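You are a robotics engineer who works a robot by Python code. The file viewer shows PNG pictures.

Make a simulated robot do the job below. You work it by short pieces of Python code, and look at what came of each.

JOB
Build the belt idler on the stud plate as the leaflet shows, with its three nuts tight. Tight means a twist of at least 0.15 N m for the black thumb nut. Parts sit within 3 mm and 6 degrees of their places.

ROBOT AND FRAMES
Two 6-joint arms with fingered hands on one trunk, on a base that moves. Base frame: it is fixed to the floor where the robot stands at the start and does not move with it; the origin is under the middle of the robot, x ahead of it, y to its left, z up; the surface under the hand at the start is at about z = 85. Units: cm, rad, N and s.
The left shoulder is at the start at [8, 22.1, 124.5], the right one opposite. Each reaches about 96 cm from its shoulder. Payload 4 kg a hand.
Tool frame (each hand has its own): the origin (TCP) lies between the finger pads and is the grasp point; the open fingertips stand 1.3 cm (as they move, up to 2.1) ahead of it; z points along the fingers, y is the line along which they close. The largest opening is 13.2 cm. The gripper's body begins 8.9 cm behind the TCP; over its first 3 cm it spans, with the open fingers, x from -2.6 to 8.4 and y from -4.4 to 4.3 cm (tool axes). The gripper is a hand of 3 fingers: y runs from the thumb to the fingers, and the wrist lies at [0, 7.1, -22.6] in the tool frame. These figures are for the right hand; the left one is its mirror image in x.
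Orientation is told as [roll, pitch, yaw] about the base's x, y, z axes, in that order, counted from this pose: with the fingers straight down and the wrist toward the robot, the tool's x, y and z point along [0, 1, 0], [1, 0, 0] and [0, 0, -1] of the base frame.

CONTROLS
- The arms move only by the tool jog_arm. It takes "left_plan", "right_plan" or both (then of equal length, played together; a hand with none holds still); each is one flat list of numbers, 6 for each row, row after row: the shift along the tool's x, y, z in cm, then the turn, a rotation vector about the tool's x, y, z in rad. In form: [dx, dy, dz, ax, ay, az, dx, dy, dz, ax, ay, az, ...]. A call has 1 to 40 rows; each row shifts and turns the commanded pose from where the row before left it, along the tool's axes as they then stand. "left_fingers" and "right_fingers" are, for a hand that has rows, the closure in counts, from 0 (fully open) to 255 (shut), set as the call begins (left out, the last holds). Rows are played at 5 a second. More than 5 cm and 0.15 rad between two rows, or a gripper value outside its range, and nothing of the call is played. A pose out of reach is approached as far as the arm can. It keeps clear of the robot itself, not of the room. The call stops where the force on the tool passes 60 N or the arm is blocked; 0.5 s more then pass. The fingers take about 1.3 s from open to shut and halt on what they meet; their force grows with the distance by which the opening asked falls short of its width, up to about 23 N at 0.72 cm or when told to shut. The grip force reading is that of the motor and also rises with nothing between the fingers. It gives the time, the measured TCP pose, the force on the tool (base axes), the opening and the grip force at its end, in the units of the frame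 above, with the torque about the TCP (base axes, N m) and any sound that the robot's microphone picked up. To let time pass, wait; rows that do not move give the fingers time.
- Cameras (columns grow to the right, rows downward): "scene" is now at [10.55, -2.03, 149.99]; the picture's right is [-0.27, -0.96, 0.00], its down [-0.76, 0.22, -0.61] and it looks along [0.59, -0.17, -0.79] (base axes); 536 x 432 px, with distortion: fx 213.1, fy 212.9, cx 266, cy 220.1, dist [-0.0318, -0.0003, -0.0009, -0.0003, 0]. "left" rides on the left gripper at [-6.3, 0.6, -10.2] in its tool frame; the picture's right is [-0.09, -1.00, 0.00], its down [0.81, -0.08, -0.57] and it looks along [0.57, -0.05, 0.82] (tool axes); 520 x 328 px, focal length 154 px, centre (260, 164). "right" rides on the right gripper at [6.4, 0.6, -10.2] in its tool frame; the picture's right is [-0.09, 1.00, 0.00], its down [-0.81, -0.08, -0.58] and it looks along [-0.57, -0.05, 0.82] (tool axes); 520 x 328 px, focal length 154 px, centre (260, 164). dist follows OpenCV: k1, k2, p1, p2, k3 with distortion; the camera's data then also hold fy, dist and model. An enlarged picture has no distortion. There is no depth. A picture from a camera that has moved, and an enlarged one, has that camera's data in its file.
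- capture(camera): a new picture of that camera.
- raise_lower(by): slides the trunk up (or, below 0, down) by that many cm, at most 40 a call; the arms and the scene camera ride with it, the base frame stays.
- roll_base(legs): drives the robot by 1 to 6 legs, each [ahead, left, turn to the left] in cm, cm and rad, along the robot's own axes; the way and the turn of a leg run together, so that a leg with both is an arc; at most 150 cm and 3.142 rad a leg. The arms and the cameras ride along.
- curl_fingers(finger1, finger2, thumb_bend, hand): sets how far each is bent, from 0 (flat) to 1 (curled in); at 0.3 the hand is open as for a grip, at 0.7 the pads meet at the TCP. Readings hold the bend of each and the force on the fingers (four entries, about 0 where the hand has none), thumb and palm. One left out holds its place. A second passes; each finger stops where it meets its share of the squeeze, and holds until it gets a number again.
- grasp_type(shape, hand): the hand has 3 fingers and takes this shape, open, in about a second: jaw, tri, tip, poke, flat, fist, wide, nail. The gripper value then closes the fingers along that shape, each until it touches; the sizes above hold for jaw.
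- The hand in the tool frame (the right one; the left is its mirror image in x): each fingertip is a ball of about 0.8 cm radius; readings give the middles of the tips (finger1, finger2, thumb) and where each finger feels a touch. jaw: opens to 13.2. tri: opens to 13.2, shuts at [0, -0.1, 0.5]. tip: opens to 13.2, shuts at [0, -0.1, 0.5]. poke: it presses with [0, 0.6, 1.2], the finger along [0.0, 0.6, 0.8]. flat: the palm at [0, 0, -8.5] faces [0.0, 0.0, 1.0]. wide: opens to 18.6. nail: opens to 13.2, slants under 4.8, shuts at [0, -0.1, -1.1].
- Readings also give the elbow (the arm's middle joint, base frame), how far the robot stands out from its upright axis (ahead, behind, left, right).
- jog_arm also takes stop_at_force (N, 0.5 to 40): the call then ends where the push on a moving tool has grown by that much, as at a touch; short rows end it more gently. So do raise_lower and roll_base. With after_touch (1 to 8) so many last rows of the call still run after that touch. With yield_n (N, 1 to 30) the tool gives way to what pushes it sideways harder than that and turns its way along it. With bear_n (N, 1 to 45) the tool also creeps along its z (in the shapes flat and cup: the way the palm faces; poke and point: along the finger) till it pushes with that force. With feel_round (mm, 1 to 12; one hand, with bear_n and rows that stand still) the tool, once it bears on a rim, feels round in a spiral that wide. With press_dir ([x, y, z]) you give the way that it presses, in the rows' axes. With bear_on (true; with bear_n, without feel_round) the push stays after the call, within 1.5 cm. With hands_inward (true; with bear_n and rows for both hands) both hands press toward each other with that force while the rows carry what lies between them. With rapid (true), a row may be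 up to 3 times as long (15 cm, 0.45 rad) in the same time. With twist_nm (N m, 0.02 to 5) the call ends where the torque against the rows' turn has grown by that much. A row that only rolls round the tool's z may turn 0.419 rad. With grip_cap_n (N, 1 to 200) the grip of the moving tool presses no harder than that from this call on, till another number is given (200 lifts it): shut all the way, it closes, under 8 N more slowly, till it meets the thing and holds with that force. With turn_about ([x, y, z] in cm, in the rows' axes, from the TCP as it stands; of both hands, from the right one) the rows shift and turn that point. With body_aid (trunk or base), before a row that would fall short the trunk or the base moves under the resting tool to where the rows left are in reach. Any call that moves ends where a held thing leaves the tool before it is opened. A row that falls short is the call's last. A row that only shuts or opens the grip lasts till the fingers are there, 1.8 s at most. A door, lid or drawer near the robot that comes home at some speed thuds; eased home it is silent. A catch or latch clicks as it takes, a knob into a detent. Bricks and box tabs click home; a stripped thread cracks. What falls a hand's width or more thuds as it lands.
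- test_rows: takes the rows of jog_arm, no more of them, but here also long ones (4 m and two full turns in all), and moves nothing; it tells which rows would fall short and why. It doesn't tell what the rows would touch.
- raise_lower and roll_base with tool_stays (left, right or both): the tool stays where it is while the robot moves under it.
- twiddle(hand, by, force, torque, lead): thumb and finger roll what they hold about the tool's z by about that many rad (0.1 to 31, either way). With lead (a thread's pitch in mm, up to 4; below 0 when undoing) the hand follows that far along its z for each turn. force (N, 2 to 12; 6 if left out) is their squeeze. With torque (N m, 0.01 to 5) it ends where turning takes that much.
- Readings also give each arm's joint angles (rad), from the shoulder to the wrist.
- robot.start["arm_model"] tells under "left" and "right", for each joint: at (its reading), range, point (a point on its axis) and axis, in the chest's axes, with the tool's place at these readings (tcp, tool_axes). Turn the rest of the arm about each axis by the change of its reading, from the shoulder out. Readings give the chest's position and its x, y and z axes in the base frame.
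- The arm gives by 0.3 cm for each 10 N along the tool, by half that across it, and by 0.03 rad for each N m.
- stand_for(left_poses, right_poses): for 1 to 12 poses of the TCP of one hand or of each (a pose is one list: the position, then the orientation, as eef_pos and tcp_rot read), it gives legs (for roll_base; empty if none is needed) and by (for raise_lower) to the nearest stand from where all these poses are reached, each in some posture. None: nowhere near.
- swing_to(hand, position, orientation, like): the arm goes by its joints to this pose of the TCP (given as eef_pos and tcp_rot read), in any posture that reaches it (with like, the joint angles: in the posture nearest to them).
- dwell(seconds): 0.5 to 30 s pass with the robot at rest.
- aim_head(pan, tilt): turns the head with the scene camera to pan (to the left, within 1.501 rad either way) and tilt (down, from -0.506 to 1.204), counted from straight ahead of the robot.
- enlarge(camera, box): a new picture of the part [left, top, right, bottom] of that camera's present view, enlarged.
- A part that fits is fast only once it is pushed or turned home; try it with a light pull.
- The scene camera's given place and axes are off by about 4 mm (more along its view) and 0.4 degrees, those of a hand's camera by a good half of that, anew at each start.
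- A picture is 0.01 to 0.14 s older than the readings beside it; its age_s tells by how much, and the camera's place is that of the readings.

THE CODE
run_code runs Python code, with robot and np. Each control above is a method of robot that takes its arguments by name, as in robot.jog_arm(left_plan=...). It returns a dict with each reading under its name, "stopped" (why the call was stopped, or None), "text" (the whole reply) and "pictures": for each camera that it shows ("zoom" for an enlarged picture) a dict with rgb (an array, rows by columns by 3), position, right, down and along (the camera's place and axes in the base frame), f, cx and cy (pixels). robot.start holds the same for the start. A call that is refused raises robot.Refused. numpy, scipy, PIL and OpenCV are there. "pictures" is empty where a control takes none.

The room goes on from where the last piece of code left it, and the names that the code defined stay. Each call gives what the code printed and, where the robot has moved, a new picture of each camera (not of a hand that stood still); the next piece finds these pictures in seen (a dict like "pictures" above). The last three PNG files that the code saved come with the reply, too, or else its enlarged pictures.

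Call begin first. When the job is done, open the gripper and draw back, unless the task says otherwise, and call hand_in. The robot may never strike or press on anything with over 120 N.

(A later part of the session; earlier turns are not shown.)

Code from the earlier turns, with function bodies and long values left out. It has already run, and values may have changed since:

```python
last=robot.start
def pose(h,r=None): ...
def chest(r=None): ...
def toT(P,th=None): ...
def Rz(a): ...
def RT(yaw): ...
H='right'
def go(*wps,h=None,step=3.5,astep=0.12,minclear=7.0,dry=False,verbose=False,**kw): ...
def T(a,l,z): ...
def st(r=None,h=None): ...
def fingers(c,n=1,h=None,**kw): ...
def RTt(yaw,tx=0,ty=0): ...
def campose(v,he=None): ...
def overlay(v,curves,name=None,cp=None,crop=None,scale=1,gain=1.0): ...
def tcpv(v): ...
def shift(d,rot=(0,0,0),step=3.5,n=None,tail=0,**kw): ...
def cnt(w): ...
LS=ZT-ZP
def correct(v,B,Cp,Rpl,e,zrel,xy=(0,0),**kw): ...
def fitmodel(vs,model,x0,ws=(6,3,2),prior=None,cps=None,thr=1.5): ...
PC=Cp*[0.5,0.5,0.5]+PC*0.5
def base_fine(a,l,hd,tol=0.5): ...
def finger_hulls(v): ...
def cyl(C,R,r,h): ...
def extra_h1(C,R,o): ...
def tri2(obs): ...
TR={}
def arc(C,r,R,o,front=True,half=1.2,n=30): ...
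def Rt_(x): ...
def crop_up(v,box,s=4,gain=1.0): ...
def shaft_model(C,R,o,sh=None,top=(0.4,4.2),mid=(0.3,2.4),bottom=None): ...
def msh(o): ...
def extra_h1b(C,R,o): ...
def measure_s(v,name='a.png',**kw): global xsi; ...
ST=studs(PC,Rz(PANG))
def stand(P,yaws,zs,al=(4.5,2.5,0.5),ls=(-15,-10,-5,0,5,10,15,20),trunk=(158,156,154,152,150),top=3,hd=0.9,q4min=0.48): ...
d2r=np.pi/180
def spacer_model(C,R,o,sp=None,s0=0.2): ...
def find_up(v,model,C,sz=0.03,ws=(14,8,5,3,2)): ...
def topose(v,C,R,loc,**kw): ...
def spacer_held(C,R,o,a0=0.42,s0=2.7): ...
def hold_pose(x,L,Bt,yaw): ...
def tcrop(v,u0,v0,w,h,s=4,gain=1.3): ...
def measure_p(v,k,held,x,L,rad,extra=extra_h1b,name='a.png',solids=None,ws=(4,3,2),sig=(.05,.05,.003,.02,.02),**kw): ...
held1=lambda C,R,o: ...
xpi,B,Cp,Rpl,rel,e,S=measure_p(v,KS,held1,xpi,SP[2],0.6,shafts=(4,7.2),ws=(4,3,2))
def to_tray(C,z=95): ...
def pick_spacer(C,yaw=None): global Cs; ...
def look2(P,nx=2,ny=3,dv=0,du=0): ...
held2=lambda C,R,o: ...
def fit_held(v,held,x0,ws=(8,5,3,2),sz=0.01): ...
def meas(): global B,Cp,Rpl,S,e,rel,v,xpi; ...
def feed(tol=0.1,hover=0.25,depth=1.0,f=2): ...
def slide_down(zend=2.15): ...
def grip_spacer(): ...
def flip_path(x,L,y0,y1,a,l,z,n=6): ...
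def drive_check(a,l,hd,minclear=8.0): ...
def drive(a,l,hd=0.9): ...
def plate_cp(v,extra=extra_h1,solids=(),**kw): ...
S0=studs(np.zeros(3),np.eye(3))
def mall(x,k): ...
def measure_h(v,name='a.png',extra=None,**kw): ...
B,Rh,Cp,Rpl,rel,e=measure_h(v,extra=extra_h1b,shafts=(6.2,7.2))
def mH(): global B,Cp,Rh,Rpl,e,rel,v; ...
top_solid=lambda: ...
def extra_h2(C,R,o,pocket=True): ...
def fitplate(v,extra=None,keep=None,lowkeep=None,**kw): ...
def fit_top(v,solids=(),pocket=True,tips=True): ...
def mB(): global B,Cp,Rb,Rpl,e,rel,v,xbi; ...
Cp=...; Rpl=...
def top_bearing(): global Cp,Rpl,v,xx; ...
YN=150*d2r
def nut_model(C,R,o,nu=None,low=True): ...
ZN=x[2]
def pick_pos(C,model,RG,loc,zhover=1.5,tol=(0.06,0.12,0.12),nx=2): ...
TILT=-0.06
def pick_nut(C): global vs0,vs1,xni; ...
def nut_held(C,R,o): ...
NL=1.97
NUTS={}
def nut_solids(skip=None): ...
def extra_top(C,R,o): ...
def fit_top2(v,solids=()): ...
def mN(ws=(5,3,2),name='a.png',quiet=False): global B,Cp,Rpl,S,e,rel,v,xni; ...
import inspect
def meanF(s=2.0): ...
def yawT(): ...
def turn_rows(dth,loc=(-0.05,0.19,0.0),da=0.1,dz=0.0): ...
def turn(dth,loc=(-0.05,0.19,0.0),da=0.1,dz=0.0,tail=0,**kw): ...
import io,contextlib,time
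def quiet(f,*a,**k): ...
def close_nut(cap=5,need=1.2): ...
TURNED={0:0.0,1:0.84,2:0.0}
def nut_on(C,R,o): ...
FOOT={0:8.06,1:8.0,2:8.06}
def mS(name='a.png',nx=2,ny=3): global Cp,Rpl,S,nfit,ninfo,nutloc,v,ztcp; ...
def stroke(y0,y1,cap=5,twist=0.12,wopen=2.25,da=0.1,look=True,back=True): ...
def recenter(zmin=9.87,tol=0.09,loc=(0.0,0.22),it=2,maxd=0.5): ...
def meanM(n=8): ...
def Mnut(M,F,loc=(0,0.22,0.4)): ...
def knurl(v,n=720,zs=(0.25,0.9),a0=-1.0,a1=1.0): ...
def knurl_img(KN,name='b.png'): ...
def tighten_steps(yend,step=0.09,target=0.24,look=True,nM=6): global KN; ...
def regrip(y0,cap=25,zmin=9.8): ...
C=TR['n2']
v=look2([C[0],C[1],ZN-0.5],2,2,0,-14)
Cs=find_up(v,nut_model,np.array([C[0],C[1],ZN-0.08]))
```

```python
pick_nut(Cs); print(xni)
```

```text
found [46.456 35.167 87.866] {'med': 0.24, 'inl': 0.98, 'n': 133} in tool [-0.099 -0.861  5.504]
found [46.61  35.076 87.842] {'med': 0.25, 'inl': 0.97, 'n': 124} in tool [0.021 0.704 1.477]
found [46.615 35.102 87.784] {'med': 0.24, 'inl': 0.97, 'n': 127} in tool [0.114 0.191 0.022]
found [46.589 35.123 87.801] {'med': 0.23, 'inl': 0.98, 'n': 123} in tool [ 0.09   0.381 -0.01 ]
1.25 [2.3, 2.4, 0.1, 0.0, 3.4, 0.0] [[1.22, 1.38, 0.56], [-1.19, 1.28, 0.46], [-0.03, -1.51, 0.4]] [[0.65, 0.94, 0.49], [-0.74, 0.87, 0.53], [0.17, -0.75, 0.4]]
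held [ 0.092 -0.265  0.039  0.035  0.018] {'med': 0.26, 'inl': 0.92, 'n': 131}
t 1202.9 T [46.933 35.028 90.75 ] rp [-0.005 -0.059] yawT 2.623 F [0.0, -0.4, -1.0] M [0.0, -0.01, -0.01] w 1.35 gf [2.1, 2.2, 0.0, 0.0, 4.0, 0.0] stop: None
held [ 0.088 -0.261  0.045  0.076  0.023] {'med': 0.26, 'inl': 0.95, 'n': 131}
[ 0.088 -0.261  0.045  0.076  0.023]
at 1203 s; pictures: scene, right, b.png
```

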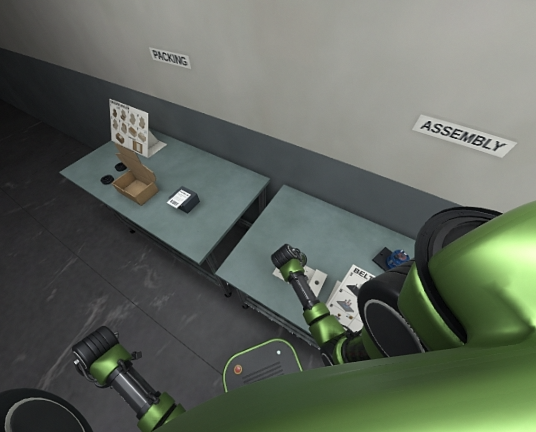

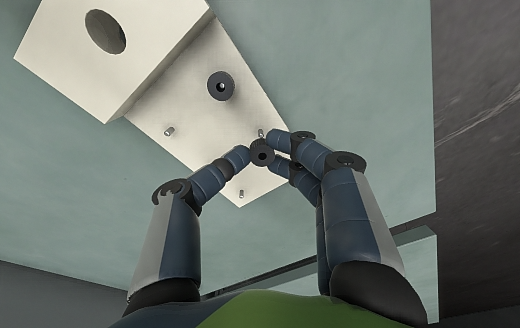

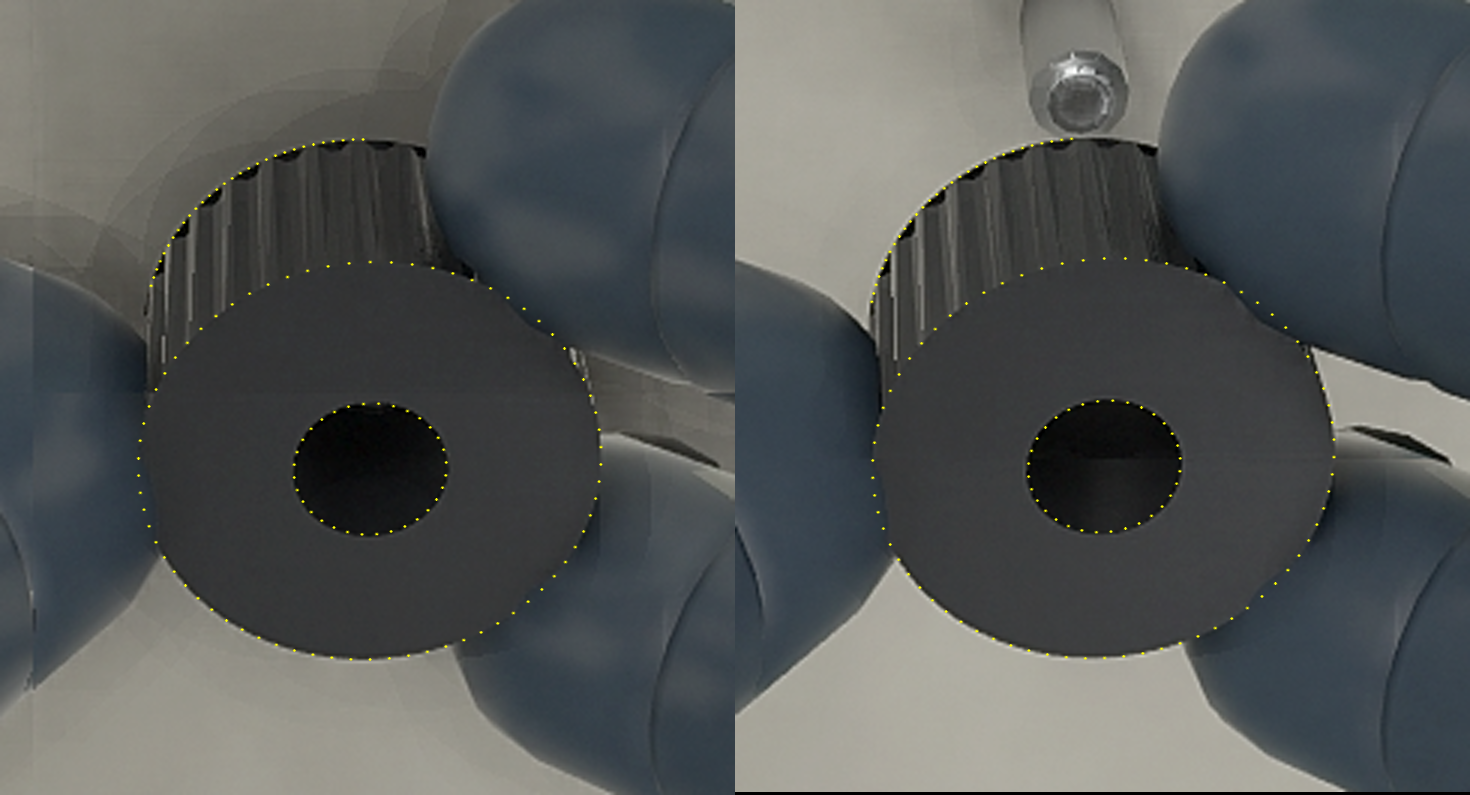

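```python
shift([0,0,4],step=0.8)
go((T(55,41,98),RTt(YN,TILT)),(T(70,36,102),RTt(2.0,TILT)),(T(78,14,104),RTt(1.6,TILT)),verbose=True,step=2.5); st()
KS=0
o=stand(ST[0],[d2r*y if not callable(d2r) else d2r(y) for y in (53,65,80,95,106)],(96.5,99,102),al=(4.5,3.5),ls=(5,8,10,12,15,20),trunk=(158,156,154),top=8)
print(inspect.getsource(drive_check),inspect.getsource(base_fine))
```

```text
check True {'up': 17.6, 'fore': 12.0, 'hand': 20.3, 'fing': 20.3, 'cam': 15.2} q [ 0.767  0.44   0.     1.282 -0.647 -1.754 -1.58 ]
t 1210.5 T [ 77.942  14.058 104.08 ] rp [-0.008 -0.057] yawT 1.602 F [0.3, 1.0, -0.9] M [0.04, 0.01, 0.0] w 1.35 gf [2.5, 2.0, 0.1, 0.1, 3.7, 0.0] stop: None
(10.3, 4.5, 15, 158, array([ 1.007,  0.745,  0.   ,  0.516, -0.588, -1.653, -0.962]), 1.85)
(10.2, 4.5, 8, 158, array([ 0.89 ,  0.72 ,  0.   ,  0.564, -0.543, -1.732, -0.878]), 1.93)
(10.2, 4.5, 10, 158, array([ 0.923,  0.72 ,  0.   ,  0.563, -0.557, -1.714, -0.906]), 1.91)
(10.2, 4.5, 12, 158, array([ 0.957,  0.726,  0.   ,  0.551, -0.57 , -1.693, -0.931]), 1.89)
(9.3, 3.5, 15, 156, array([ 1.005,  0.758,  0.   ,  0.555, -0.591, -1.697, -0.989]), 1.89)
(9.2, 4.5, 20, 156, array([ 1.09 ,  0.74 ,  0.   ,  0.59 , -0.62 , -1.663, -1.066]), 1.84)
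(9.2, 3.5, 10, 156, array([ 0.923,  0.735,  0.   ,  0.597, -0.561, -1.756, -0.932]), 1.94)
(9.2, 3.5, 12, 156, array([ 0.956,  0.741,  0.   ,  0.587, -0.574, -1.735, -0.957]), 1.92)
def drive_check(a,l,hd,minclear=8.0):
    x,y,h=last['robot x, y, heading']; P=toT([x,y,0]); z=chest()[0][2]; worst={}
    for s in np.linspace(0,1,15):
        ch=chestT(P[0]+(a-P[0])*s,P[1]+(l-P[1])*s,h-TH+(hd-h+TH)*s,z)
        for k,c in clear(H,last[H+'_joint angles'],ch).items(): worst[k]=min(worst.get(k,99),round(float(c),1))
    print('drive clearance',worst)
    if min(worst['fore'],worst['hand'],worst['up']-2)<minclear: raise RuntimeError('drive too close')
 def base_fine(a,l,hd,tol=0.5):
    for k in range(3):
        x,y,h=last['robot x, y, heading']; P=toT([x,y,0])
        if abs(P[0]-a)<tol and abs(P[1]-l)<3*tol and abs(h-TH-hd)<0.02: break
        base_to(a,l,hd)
at 1210 s; pictures: scene, right
```

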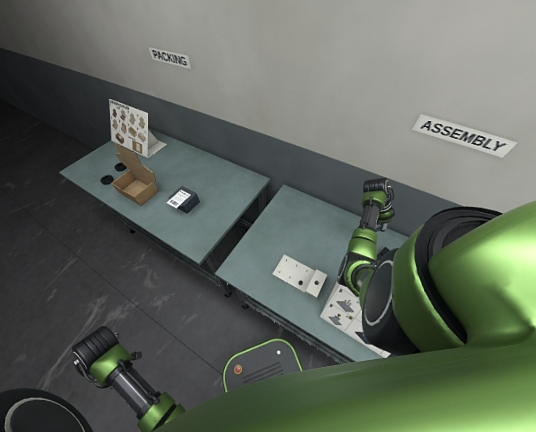

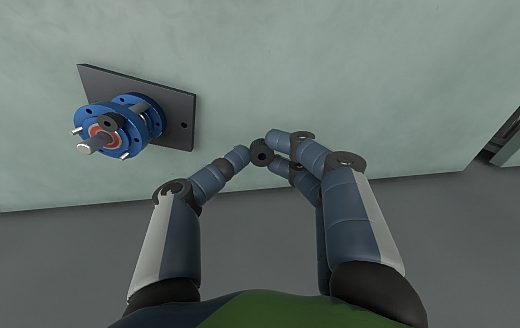

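```python
drive(4.5,12); st(); print(chest()[0])
Y0=d2r(100) if callable(d2r) else d2r*100
P1,R1=hold_pose(xni,NL,ST[0]*[1,1,0]+[0,0,PC[2]+LS+5.5],Y0); P2,R2=hold_pose(xni,NL,ST[0]*[1,1,0]+[0,0,PC[2]+LS+3],Y0)
print(ST[0],PC,toT(P1))
go((P1,R1),(P2,R2),verbose=True,step=1.5,stop_at_force=4); st(); mN()
```

```text
drive clearance {'up': 16.2, 'fore': 12.1, 'hand': 24.0, 'fing': 23.8, 'cam': 17.7}
base [ 1.634 12.073] 0.897 None
base [ 4.516 12.167] 0.901 None
t 1214.2 T [ 80.103   5.847 104.02 ] rp [-0.004 -0.059] yawT 1.600 F [-0.9, -0.3, -0.5] M [0.0, -0.02, 0.03] w 1.35 gf [2.5, 2.0, 0.0, 0.0, 3.8, 0.0] stop: None
[  7.41  10.73 157.7 ]
[ 78.246 -24.072  86.7  ] [ 75.145 -23.869  86.7  ] [ 81.865  -4.858 103.183]
check True {'up': 15.9, 'fore': 12.4, 'hand': 26.9, 'fing': 26.8, 'cam': 20.6} q [ 0.971  0.474  0.     1.138 -0.61  -1.479 -1.811]
t 1220.0 T [ 81.837  -4.767 100.66 ] rp [ 0.022 -0.072] yawT 1.740 F [0.3, 0.3, -0.4] M [-0.03, -0.02, 0.01] w 1.35 gf [2.5, 2.0, 0.1, 0.1, 3.8, 0.0] stop: None
hand [ 0.047 -0.231  0.032  0.048 -0.003] {'med': 0.24, 'inl': 0.95, 'n': 130} plate [ 0.121 -0.054  0.036  0.001 -0.002  0.   ] {'med': 0.49, 'inl': 0.73, 'n': 503}
nut foot from stud axis [-0.113  0.014 11.911] tilt [-0.034  0.008  0.   ]
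at 1221 s; pictures: scene, right, left, a.png
```

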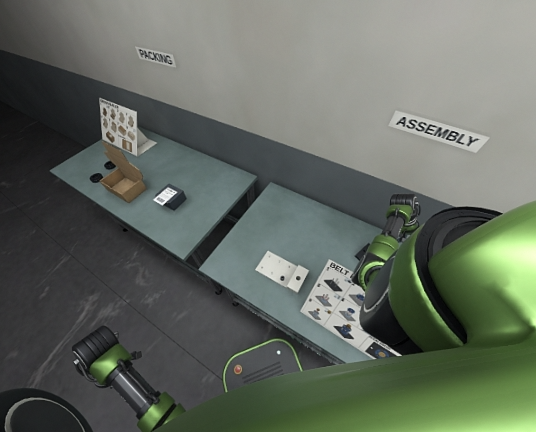

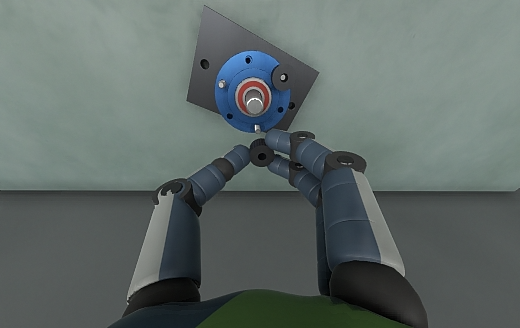

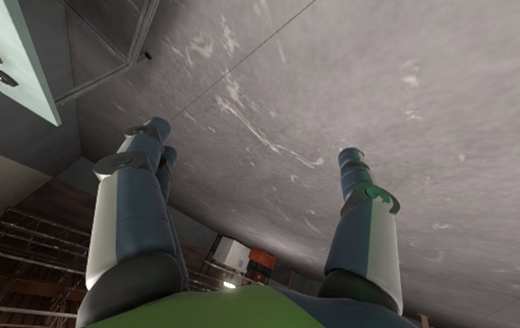

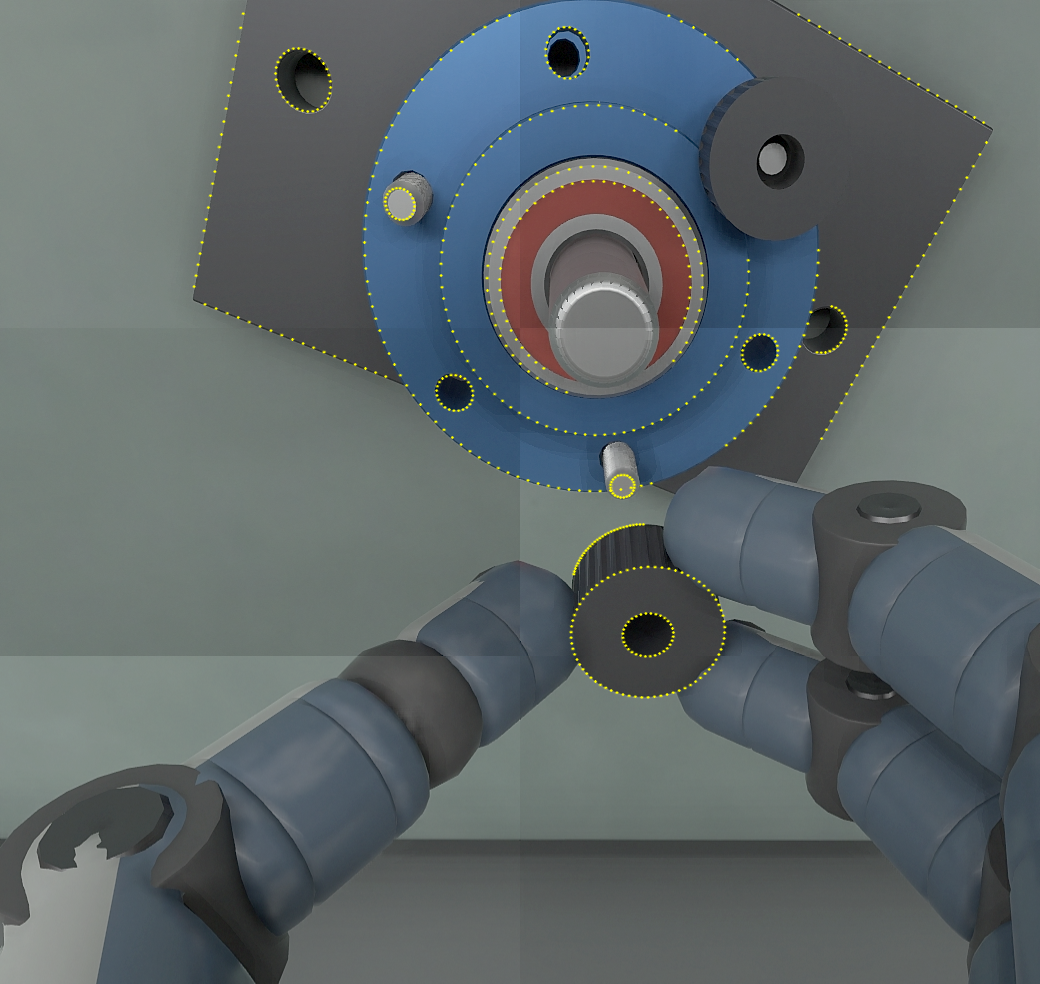

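```python
correct(v,B,Cp,Rpl,e,LS+1.0,xy=S[:2],step=0.5,stop_at_force=3); mN(quiet=True,name=None)
correct(v,B,Cp,Rpl,e*0.5,LS+0.25,xy=S[:2],step=0.25,stop_at_force=3); mN(); st()
```

```text
nut foot from stud axis [-0.144 -0.003 10.059] tilt [-0.009  0.007  0.   ]
hand [ 0.025 -0.314  0.021  0.095 -0.041] {'med': 0.25, 'inl': 0.94, 'n': 129} plate [-0.067 -0.102  0.021  0.    -0.001  0.003] {'med': 0.61, 'inl': 0.69, 'n': 378}
nut foot from stud axis [0.114 0.037 9.284] tilt [-0.011 -0.06   0.   ]
t 1224.1 T [81.807 -5.022 98.03 ] rp [-0.003 -0.05 ] yawT 1.741 F [0.3, 0.0, -0.1] M [0.02, 0.03, -0.01] w 1.32 gf [2.8, 1.8, 0.1, 0.0, 3.7, 0.1] stop: None
at 1224 s; pictures: scene, right, a.png
```

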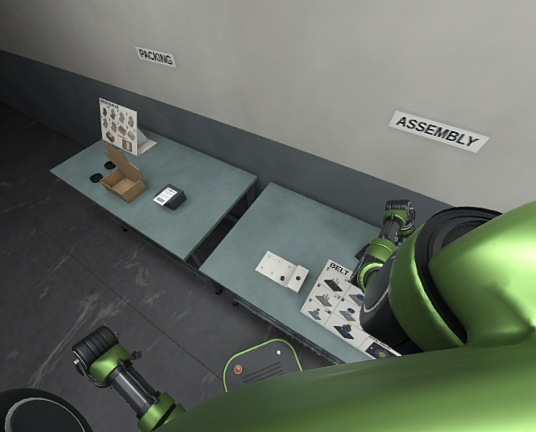

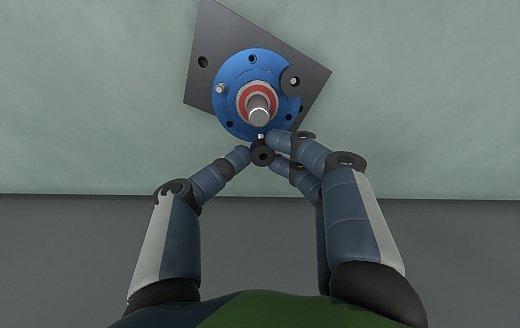

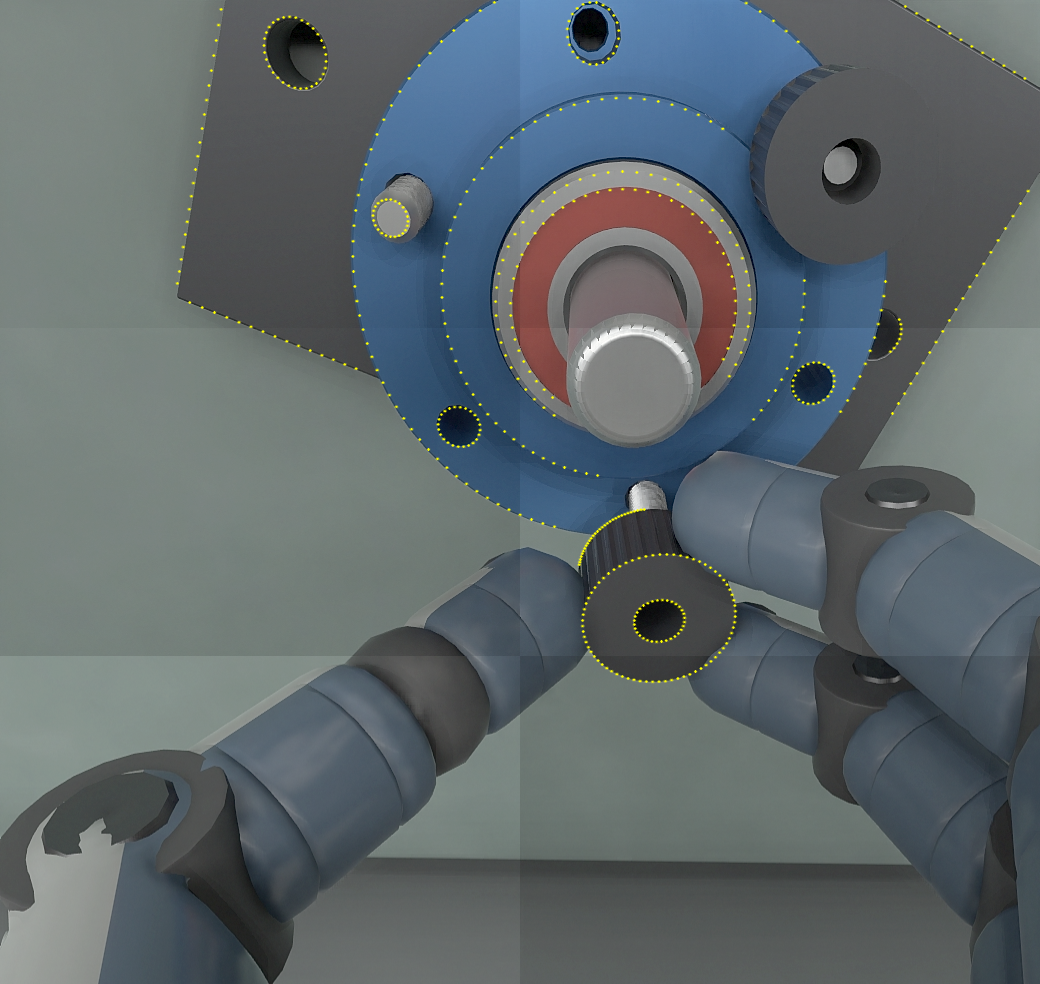

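```python
mN(name=None)
for k in range(3):
    correct(v,B,Cp,Rpl,e*0.8,LS+0.2,xy=S[:2]+rel[:2]*0.2,step=0.25,tail=1); mN(name=None)
    if np.abs(rel[:2]).max()<0.07 and np.abs(e).max()<0.025: break
mN(); st()
```

```text
hand [ 0.022 -0.315  0.014  0.098 -0.039] {'med': 0.24, 'inl': 0.96, 'n': 130} plate [-0.064 -0.107  0.017  0.    -0.001  0.003] {'med': 0.65, 'inl': 0.65, 'n': 386}
nut foot from stud axis [0.119 0.047 9.28 ] tilt [-0.008 -0.062  0.   ]
hand [ 0.032 -0.305  0.02   0.097 -0.044] {'med': 0.23, 'inl': 0.95, 'n': 131} plate [ 0.003 -0.091  0.111 -0.    -0.001 -0.   ] {'med': 0.51, 'inl': 0.7, 'n': 329}
nut foot from stud axis [-0.07   0.011  9.245] tilt [-0.005 -0.009  0.   ]
hand [ 0.034 -0.305  0.023  0.096 -0.043] {'med': 0.24, 'inl': 0.97, 'n': 129} plate [ 0.028 -0.084  0.094  0.    -0.001  0.001] {'med': 0.57, 'inl': 0.74, 'n': 333}
nut foot from stud axis [-0.052  0.001  9.241] tilt [-0.005 -0.008  0.   ]
t 1226.3 T [81.919 -4.932 97.87 ] rp [-0.036 -0.093] yawT 1.745 F [0.3, 1.0, -0.7] M [0.0, -0.01, 0.02] w 1.32 gf [2.7, 2.3, 0.0, 0.0, 4.0, 0.0] stop: None
at 1226 s; pictures: scene, a.png
```

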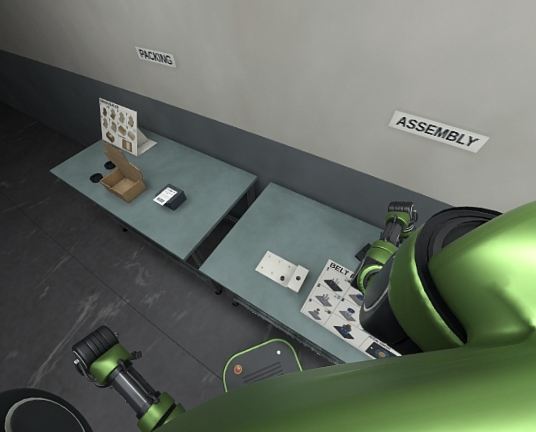

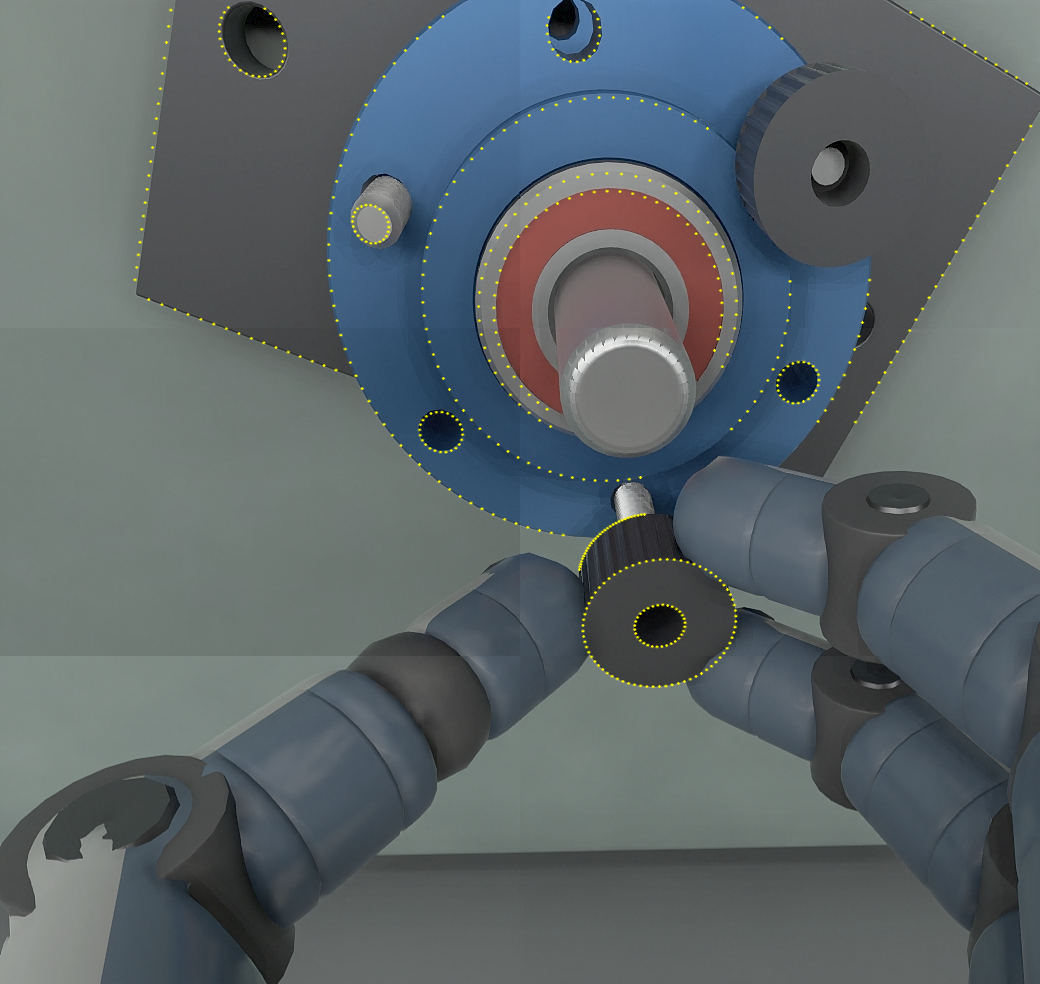

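```python
correct(v,B,Cp,Rpl,e*0,LS-1.15,xy=S[:2]+rel[:2]*0.3,step=0.06,stop_at_force=2); st(); mN(); print(meanF(1.5))
```

```text
STOPPED stopped in row 22 (right hand): the force on the tool changed by as much as was asked; the commanded pose now lies on the row's line, as far along as the tool got
t 1231.4 T [82.023 -4.937 96.74 ] rp [-0.036 -0.093] yawT 1.745 F [0.5, 2.7, 0.0] M [0.04, 0.03, 0.0] w 1.32 gf [2.8, 2.0, 0.0, 0.0, 1.7, 0.0] stop: stopped in row 22 (right hand): the force on the tool changed by as much as was asked; the commanded pose now lies on the row's line, as far along as the tool got
hand [ 0.077 -0.388  0.007  0.087 -0.032] {'med': 0.29, 'inl': 0.91, 'n': 129} plate [-0.034 -0.032 -0.036 -0.001 -0.001 -0.002] {'med': 0.51, 'inl': 0.79, 'n': 289}
nut foot from stud axis [-0.049  0.026  7.981] tilt [-0.001  0.006  0.   ]
(array([-0.48,  2.18,  0.09]), array([0.01, 0.02, 0.03]))
at 1233 s; pictures: scene, right, a.png
```

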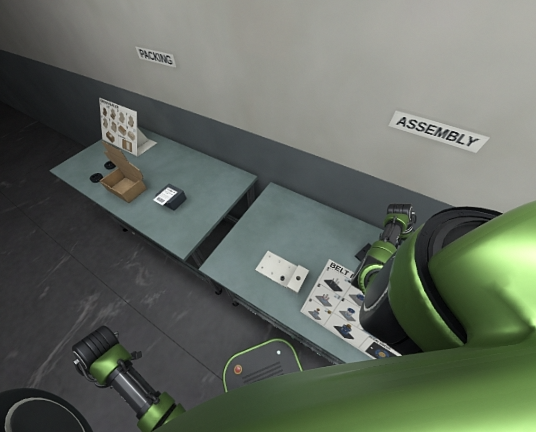

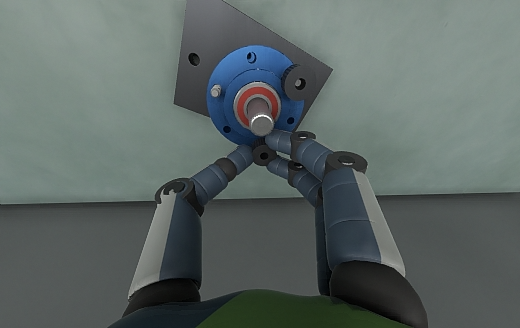

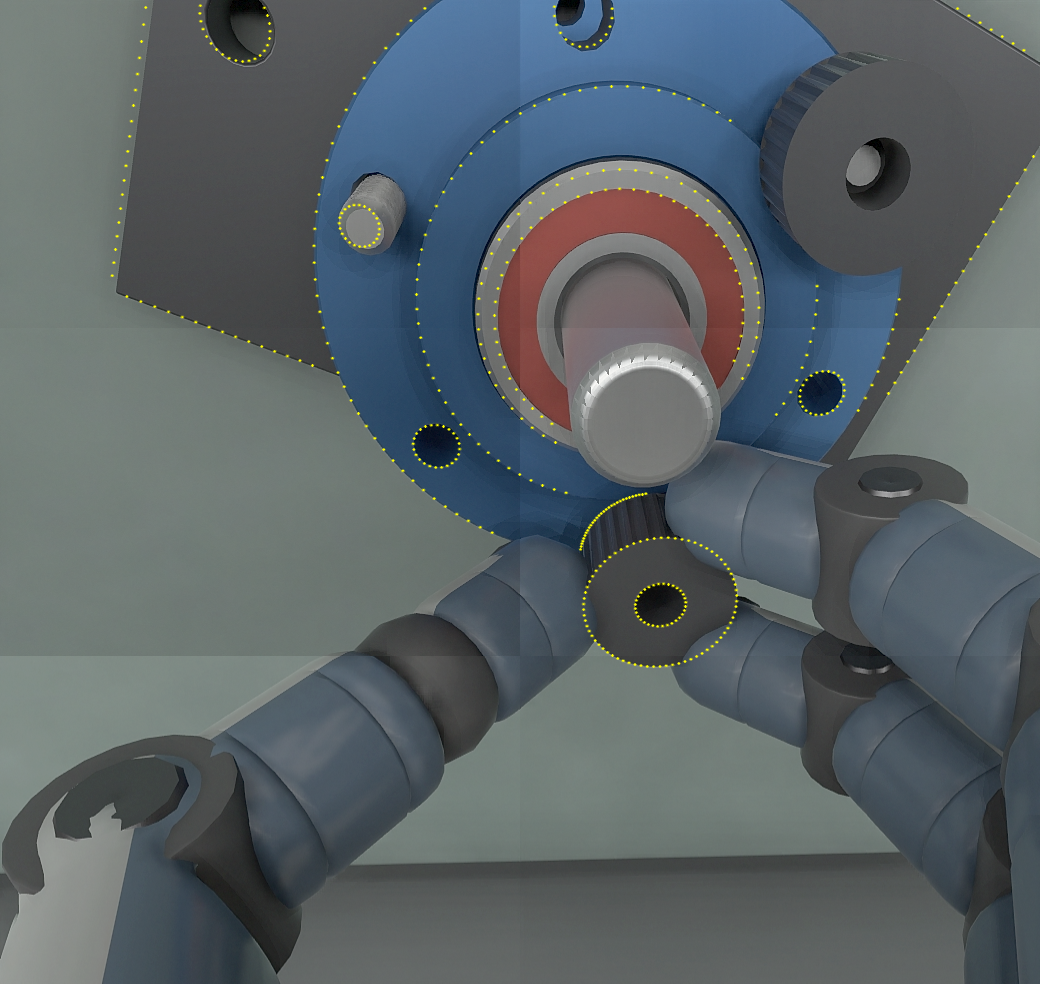

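```python
shift([0,0.03,0],n=1,tail=2)
z0=pose(H)[0][2]
for k in range(3):
    r=shift([0,0,-0.07],n=1,tail=3)
    print(round(pose(H)[0][2]-z0,3),r['right_mean force'],r['right_moment'],r['right_finger forces'])
    if r['right_mean force'][2]>1.5: break
FOOT[0]=8.02; mS(name=None)
if r['right_mean force'][2]>0.8:
    ya=yawT(); lc=nutloc+[0,0,0.5]
    for k in range(3):
        r=turn(-0.23,loc=lc,da=0.06,tail=3); print(yawT(),r['right_mean force'],r['right_moment'],r['right_finger forces'])
        if np.linalg.norm(r['right_mean force'])>6: break
    TURNED[0]+=ya-yawT()
mS()
```

```text
0.0 [-0.57, 0.49, 0.55] [-0.02, -0.03, 0.03] [2.4, 1.5, 0.0, 0.0, 2.9, 0.1]
0.0 [-0.34, 0.16, 0.8] [0.01, 0.01, -0.01] [2.5, 1.6, 0.1, 0.0, 3.0, 0.0]
-0.04 [-1.27, 0.64, 1.91] [-0.04, 0.02, 0.01] [3.1, 1.5, 0.0, 0.1, 2.7, 0.0]
nut [-0.037  0.015  8.003] {'med': 0.26, 'inl': 0.92, 'n': 119} in tool [ 0.139  0.329 -0.085] ztcp 9.86 plate [-0.    -0.187  0.038 -0.002 -0.001 -0.002] {'med': 0.56, 'inl': 0.74, 'n': 291}
1.5190000000000001 [0.25, 2.66, 1.31] [0.0, 0.01, -0.02] [3.3, 2.6, 0.0, 0.0, 2.2, 0.1]
1.2880000000000003 [1.08, 3.18, 1.71] [0.01, 0.01, 0.03] [3.3, 2.9, 0.0, 0.1, 1.7, 0.0]
1.0620000000000003 [1.37, 3.64, 2.34] [0.04, -0.03, 0.0] [4.5, 2.8, 0.1, 0.0, 2.0, 0.0]
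nut [-0.021 -0.008  8.082] {'med': 0.25, 'inl': 0.94, 'n': 120} in tool [ 0.063  0.414 -0.118] ztcp 9.90 plate [ 0.053 -0.067 -0.032 -0.    -0.001 -0.003] {'med': 0.43, 'inl': 0.74, 'n': 349}
at 1242 s; pictures: scene, right, a.png
```

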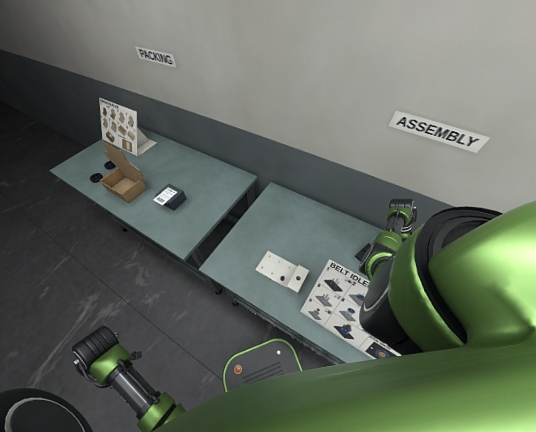

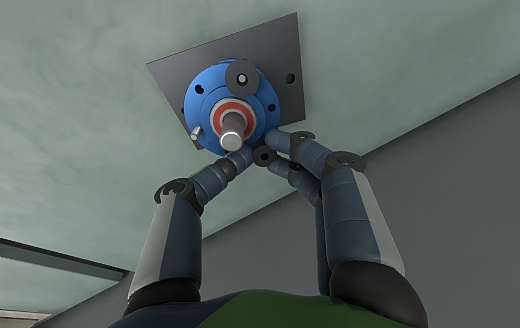

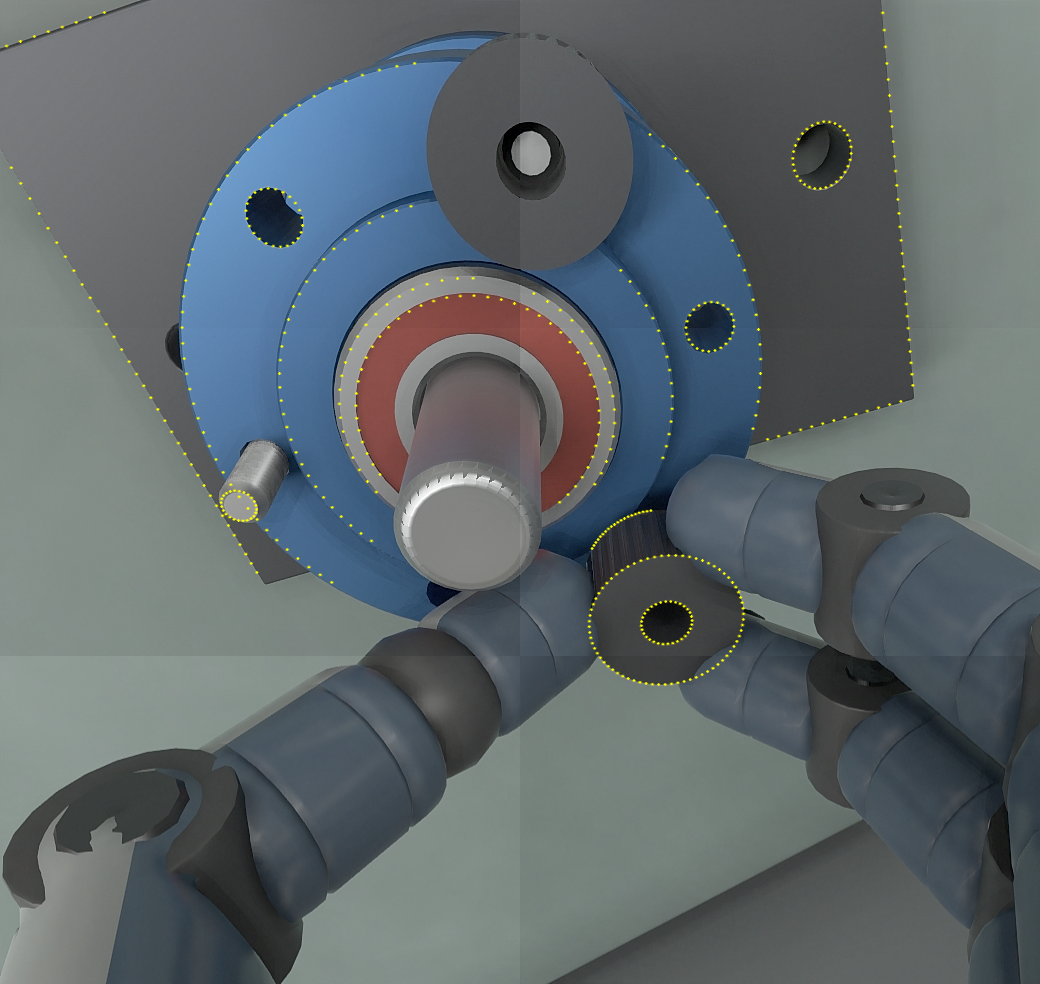

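```python
DV={0:(-48,-12),1:(-22,-20),2:(-22,-20)}
def mS(name='a.png',nx=2,ny=3):
    global v,Cp,Rpl,S,nutloc,ztcp,ninfo,nfit
    v=look2(pose(H)[0],nx,ny,*DV[KS]); S=S0[KS]
    Cp,Rpl,mod,xx,info2=fit_top2(v,[cyl(ST[KS]*[1,1,0]+[0,0,PC[2]+FOOT[KS]+NL],np.eye(3),1.15,NL)]+nut_solids(KS))
    o=campose(v)[0]; top=lambda x: Cp+Rpl@(np.array([S[0],S[1],0])+[x[0],x[1],x[2]+NL])
    x0=np.array([0,0,FOOT[KS]])
    nfit,ninfo=fitmodel(v,lambda x,k_:nut_on(top(x),Rpl,o),x0,ws=(8,5,3,2),thr=0.6,prior=(x0,np.array([.02,.02,.15])))
    p,R=tcpv(v); nutloc=R.T@(top([0,0,nfit[2]])-p); ztcp=(Rpl.T@(p-Cp))[2]
    if ninfo['inl']>0.85: FOOT[KS]=float(nfit[2])
    print('nut',nfit,ninfo,'in tool',nutloc,'ztcp %.2f'%ztcp,'plate',xx,info2)
    if name: overlay(v,mod+nut_on(top(nfit),Rpl,o),name,gain=1.5)
fingers(cnt(2.25)); turn(1.4-yawT(),loc=nutloc,da=0.1,stop_at_force=4)
print(recenter()); st()
turn(1.83-yawT(),loc=(0,0.22,0),da=0.1,stop_at_force=3); st()
t0=time.time()
for k in range(3):
    r=stroke(1.83,1.0)
    if r['stopped']: break
mS(); st(); print(time.time()-t0)
```

```text
(array([-0.031, -0.028,  0.01 ]), np.float64(10.075094816918563))
t 1247.1 T [81.67  -4.798 96.77 ] rp [-0.004 -0.001] yawT 1.396 F [1.0, -0.1, -0.6] M [0.0, -0.01, 0.03] w 2.29 gf [0.0, 0.0, 0.1, 0.0, 0.0, 0.0] stop: None
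t 1248.7 T [81.832 -4.748 96.63 ] rp [ 0.004 -0.003] yawT 1.827 F [-0.1, 0.4, 0.0] M [-0.01, -0.03, -0.01] w 2.29 gf [0.1, 0.0, 0.1, 0.0, 0.1, 0.1] stop: None
foot 8.078 inl 0.96 off [-0.02 -0.02 -0.09] zt 9.96 plate 0.003 [ 0.01 -0.04  0.04] ff [1.4, 2.2, 2.9] turn 0.82 tot 1.51 F [1.7, 0.85, 0.02] Mz 0.01  []
foot 8.087 inl 0.98 off [-0.06  0.02 -0.01] zt 10.05 plate 0.001 [-0.02 -0.05 -0.03] ff [1.6, 3.1, 4.5] turn 0.83 tot 2.33 F [-1.09, 2.48, 0.23] Mz 0.03  []
foot 8.058 inl 0.98 off [-0.06 -0.01 -0.02] zt 10.00 plate 0.003 [-0.05  0.01 -0.06] ff [1.5, 1.5, 3.7] turn 0.83 tot 3.16 F [-0.49, -0.55, 0.95] Mz 0.01  []
nut [-0.001 -0.003  8.015] {'med': 0.23, 'inl': 0.99, 'n': 122} in tool [-0.06   0.166 -0.098] ztcp 9.89 plate [ 0.035  0.001  0.055 -0.    -0.002 -0.   ] {'med': 0.63, 'inl': 0.67, 'n': 382}
t 1271.7 T [81.691 -4.803 96.71 ] rp [ 0.003 -0.003] yawT 1.835 F [0.9, 0.1, 0.3] M [-0.01, 0.04, 0.0] w 2.23 gf [0.1, 0.0, 0.0, 0.0, 0.0, 0.1] stop: None
86.90573406219482
at 1272 s; pictures: scene, right, a.png
```

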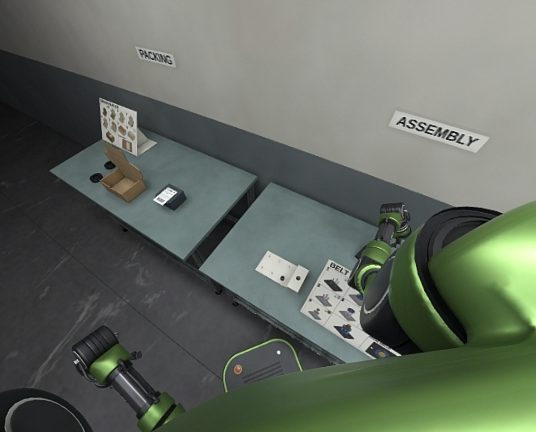

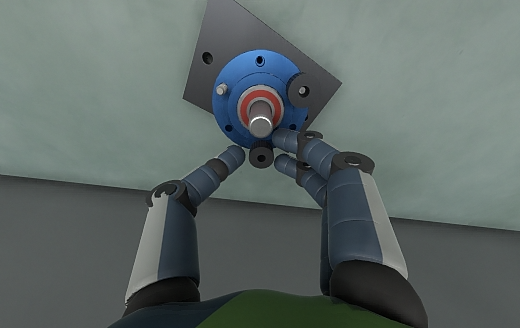

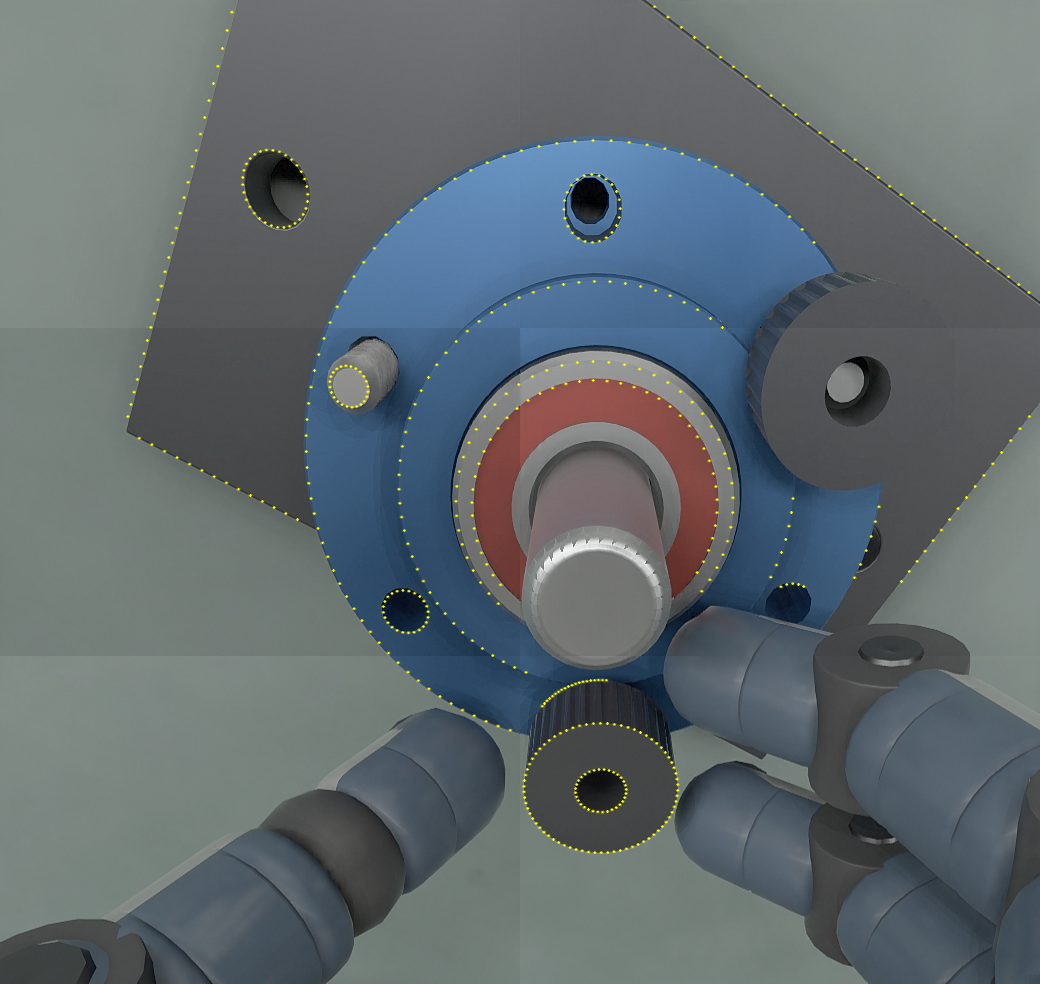

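```python
t0=time.time()
for k in range(13):
    r=stroke(1.83,1.0)
    if r['stopped']: break
mS(); st(); print(time.time()-t0)
```

```text
foot 8.033 inl 0.99 off [ 0.02 -0.04  0.06] zt 10.06 plate 0.003 [ 0.01 -0.03  0.05] ff [2.6, 2.9, 5.5] turn 0.82 tot 3.99 F [-1.3, 3.33, 0.56] Mz 0.02  []
foot 8.041 inl 0.97 off [ 0.04  0.01 -0.06] zt 9.96 plate 0.001 [0.02 0.   0.03] ff [2.0, 2.0, 3.3] turn 0.83 tot 4.81 F [-2.26, 0.73, 0.0] Mz 0.05  []
foot 7.999 inl 0.96 off [ 0.05  0.05 -0.04] zt 9.93 plate 0.001 [0.01 0.02 0.05] ff [2.8, 3.3, 5.3] turn 0.83 tot 5.64 F [0.06, -2.4, 0.17] Mz 0.01  []
foot 8.012 inl 0.96 off [ 0.02  0.04 -0.03] zt 9.95 plate 0.002 [-0.06  0.    0.01] ff [2.4, 2.9, 5.7] turn 0.83 tot 6.47 F [-0.87, -0.9, -0.01] Mz 0.02  []
foot 7.990 inl 0.99 off [-0.02  0.01 -0.02] zt 9.94 plate 0.003 [0.04 0.06 0.02] ff [2.5, 2.7, 5.5] turn 0.83 tot 7.30 F [1.06, -0.64, 0.02] Mz -0.01  []
foot 7.996 inl 0.97 off [ 0.01  0.05 -0.05] zt 9.92 plate 0.001 [-0.01  0.   -0.03] ff [2.5, 1.8, 4.4] turn 0.83 tot 8.13 F [-1.19, 1.7, -1.62] Mz 0.05  []
foot 7.977 inl 0.98 off [ 0.08  0.02 -0.01] zt 9.94 plate 0.001 [-0.06 -0.04  0.03] ff [2.6, 1.5, 4.0] turn 0.82 tot 8.96 F [-1.12, -0.9, 0.04] Mz 0.02  []
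foot 7.969 inl 0.93 off [0.09 0.07 0.03] zt 9.97 plate 0.002 [-0.04 -0.03  0.04] ff [2.6, 1.8, 4.3] turn 0.83 tot 9.79 F [1.52, -0.56, 0.35] Mz 0.03  []
foot 7.942 inl 0.96 off [0.09 0.03 0.07] zt 9.98 plate 0.001 [-0.05  0.    0.  ] ff [2.3, 2.3, 5.0] turn 0.83 tot 10.62 F [-0.82, -1.04, -0.08] Mz 0.03  []
foot 7.922 inl 0.94 off [ 0.04 -0.   -0.07] zt 9.82 plate -0.000 [-0.05 -0.07 -0.05] ff [2.2, 2.8, 5.7] turn 0.82 tot 11.45 F [1.17, -0.05, -1.22] Mz 0.02  []
foot 7.909 inl 0.98 off [-0.09 -0.01 -0.  ] zt 9.87 plate -0.003 [0.06 0.08 0.06] ff [4.0, 1.5, 3.9] turn 0.82 tot 12.27 F [-0.84, 2.75, 0.18] Mz 0.04  []
foot 7.908 inl 0.95 off [0.02 0.06 0.  ] zt 9.88 plate 0.000 [-0.08 -0.06  0.05] ff [3.1, 2.5, 3.8] turn 0.83 tot 13.10 F [0.66, 1.6, 0.02] Mz -0.02  []
foot 7.897 inl 0.97 off [-0.03  0.09  0.02] zt 9.89 plate -0.000 [ 0.12 -0.03 -0.05] ff [1.7, 1.9, 1.9] turn 0.83 tot 13.93 F [-2.81, 2.41, 0.51] Mz 0.02  []
nut [-0.004  0.021  7.893] {'med': 0.24, 'inl': 0.98, 'n': 121} in tool [ 0.052  0.43  -0.031] ztcp 9.83 plate [-0.038 -0.122 -0.09  -0.    -0.004  0.002] {'med': 0.59, 'inl': 0.7, 'n': 364}
t 1381.1 T [81.853 -5.    96.6  ] rp [0. 0.] yawT 1.832 F [-0.3, 0.2, 1.0] M [0.0, 0.02, 0.0] w 2.15 gf [0.0, 0.0, 0.0, 0.0, 0.0, 0.0] stop: None
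471.72559571266174
at 1381 s; pictures: scene, a.png
```

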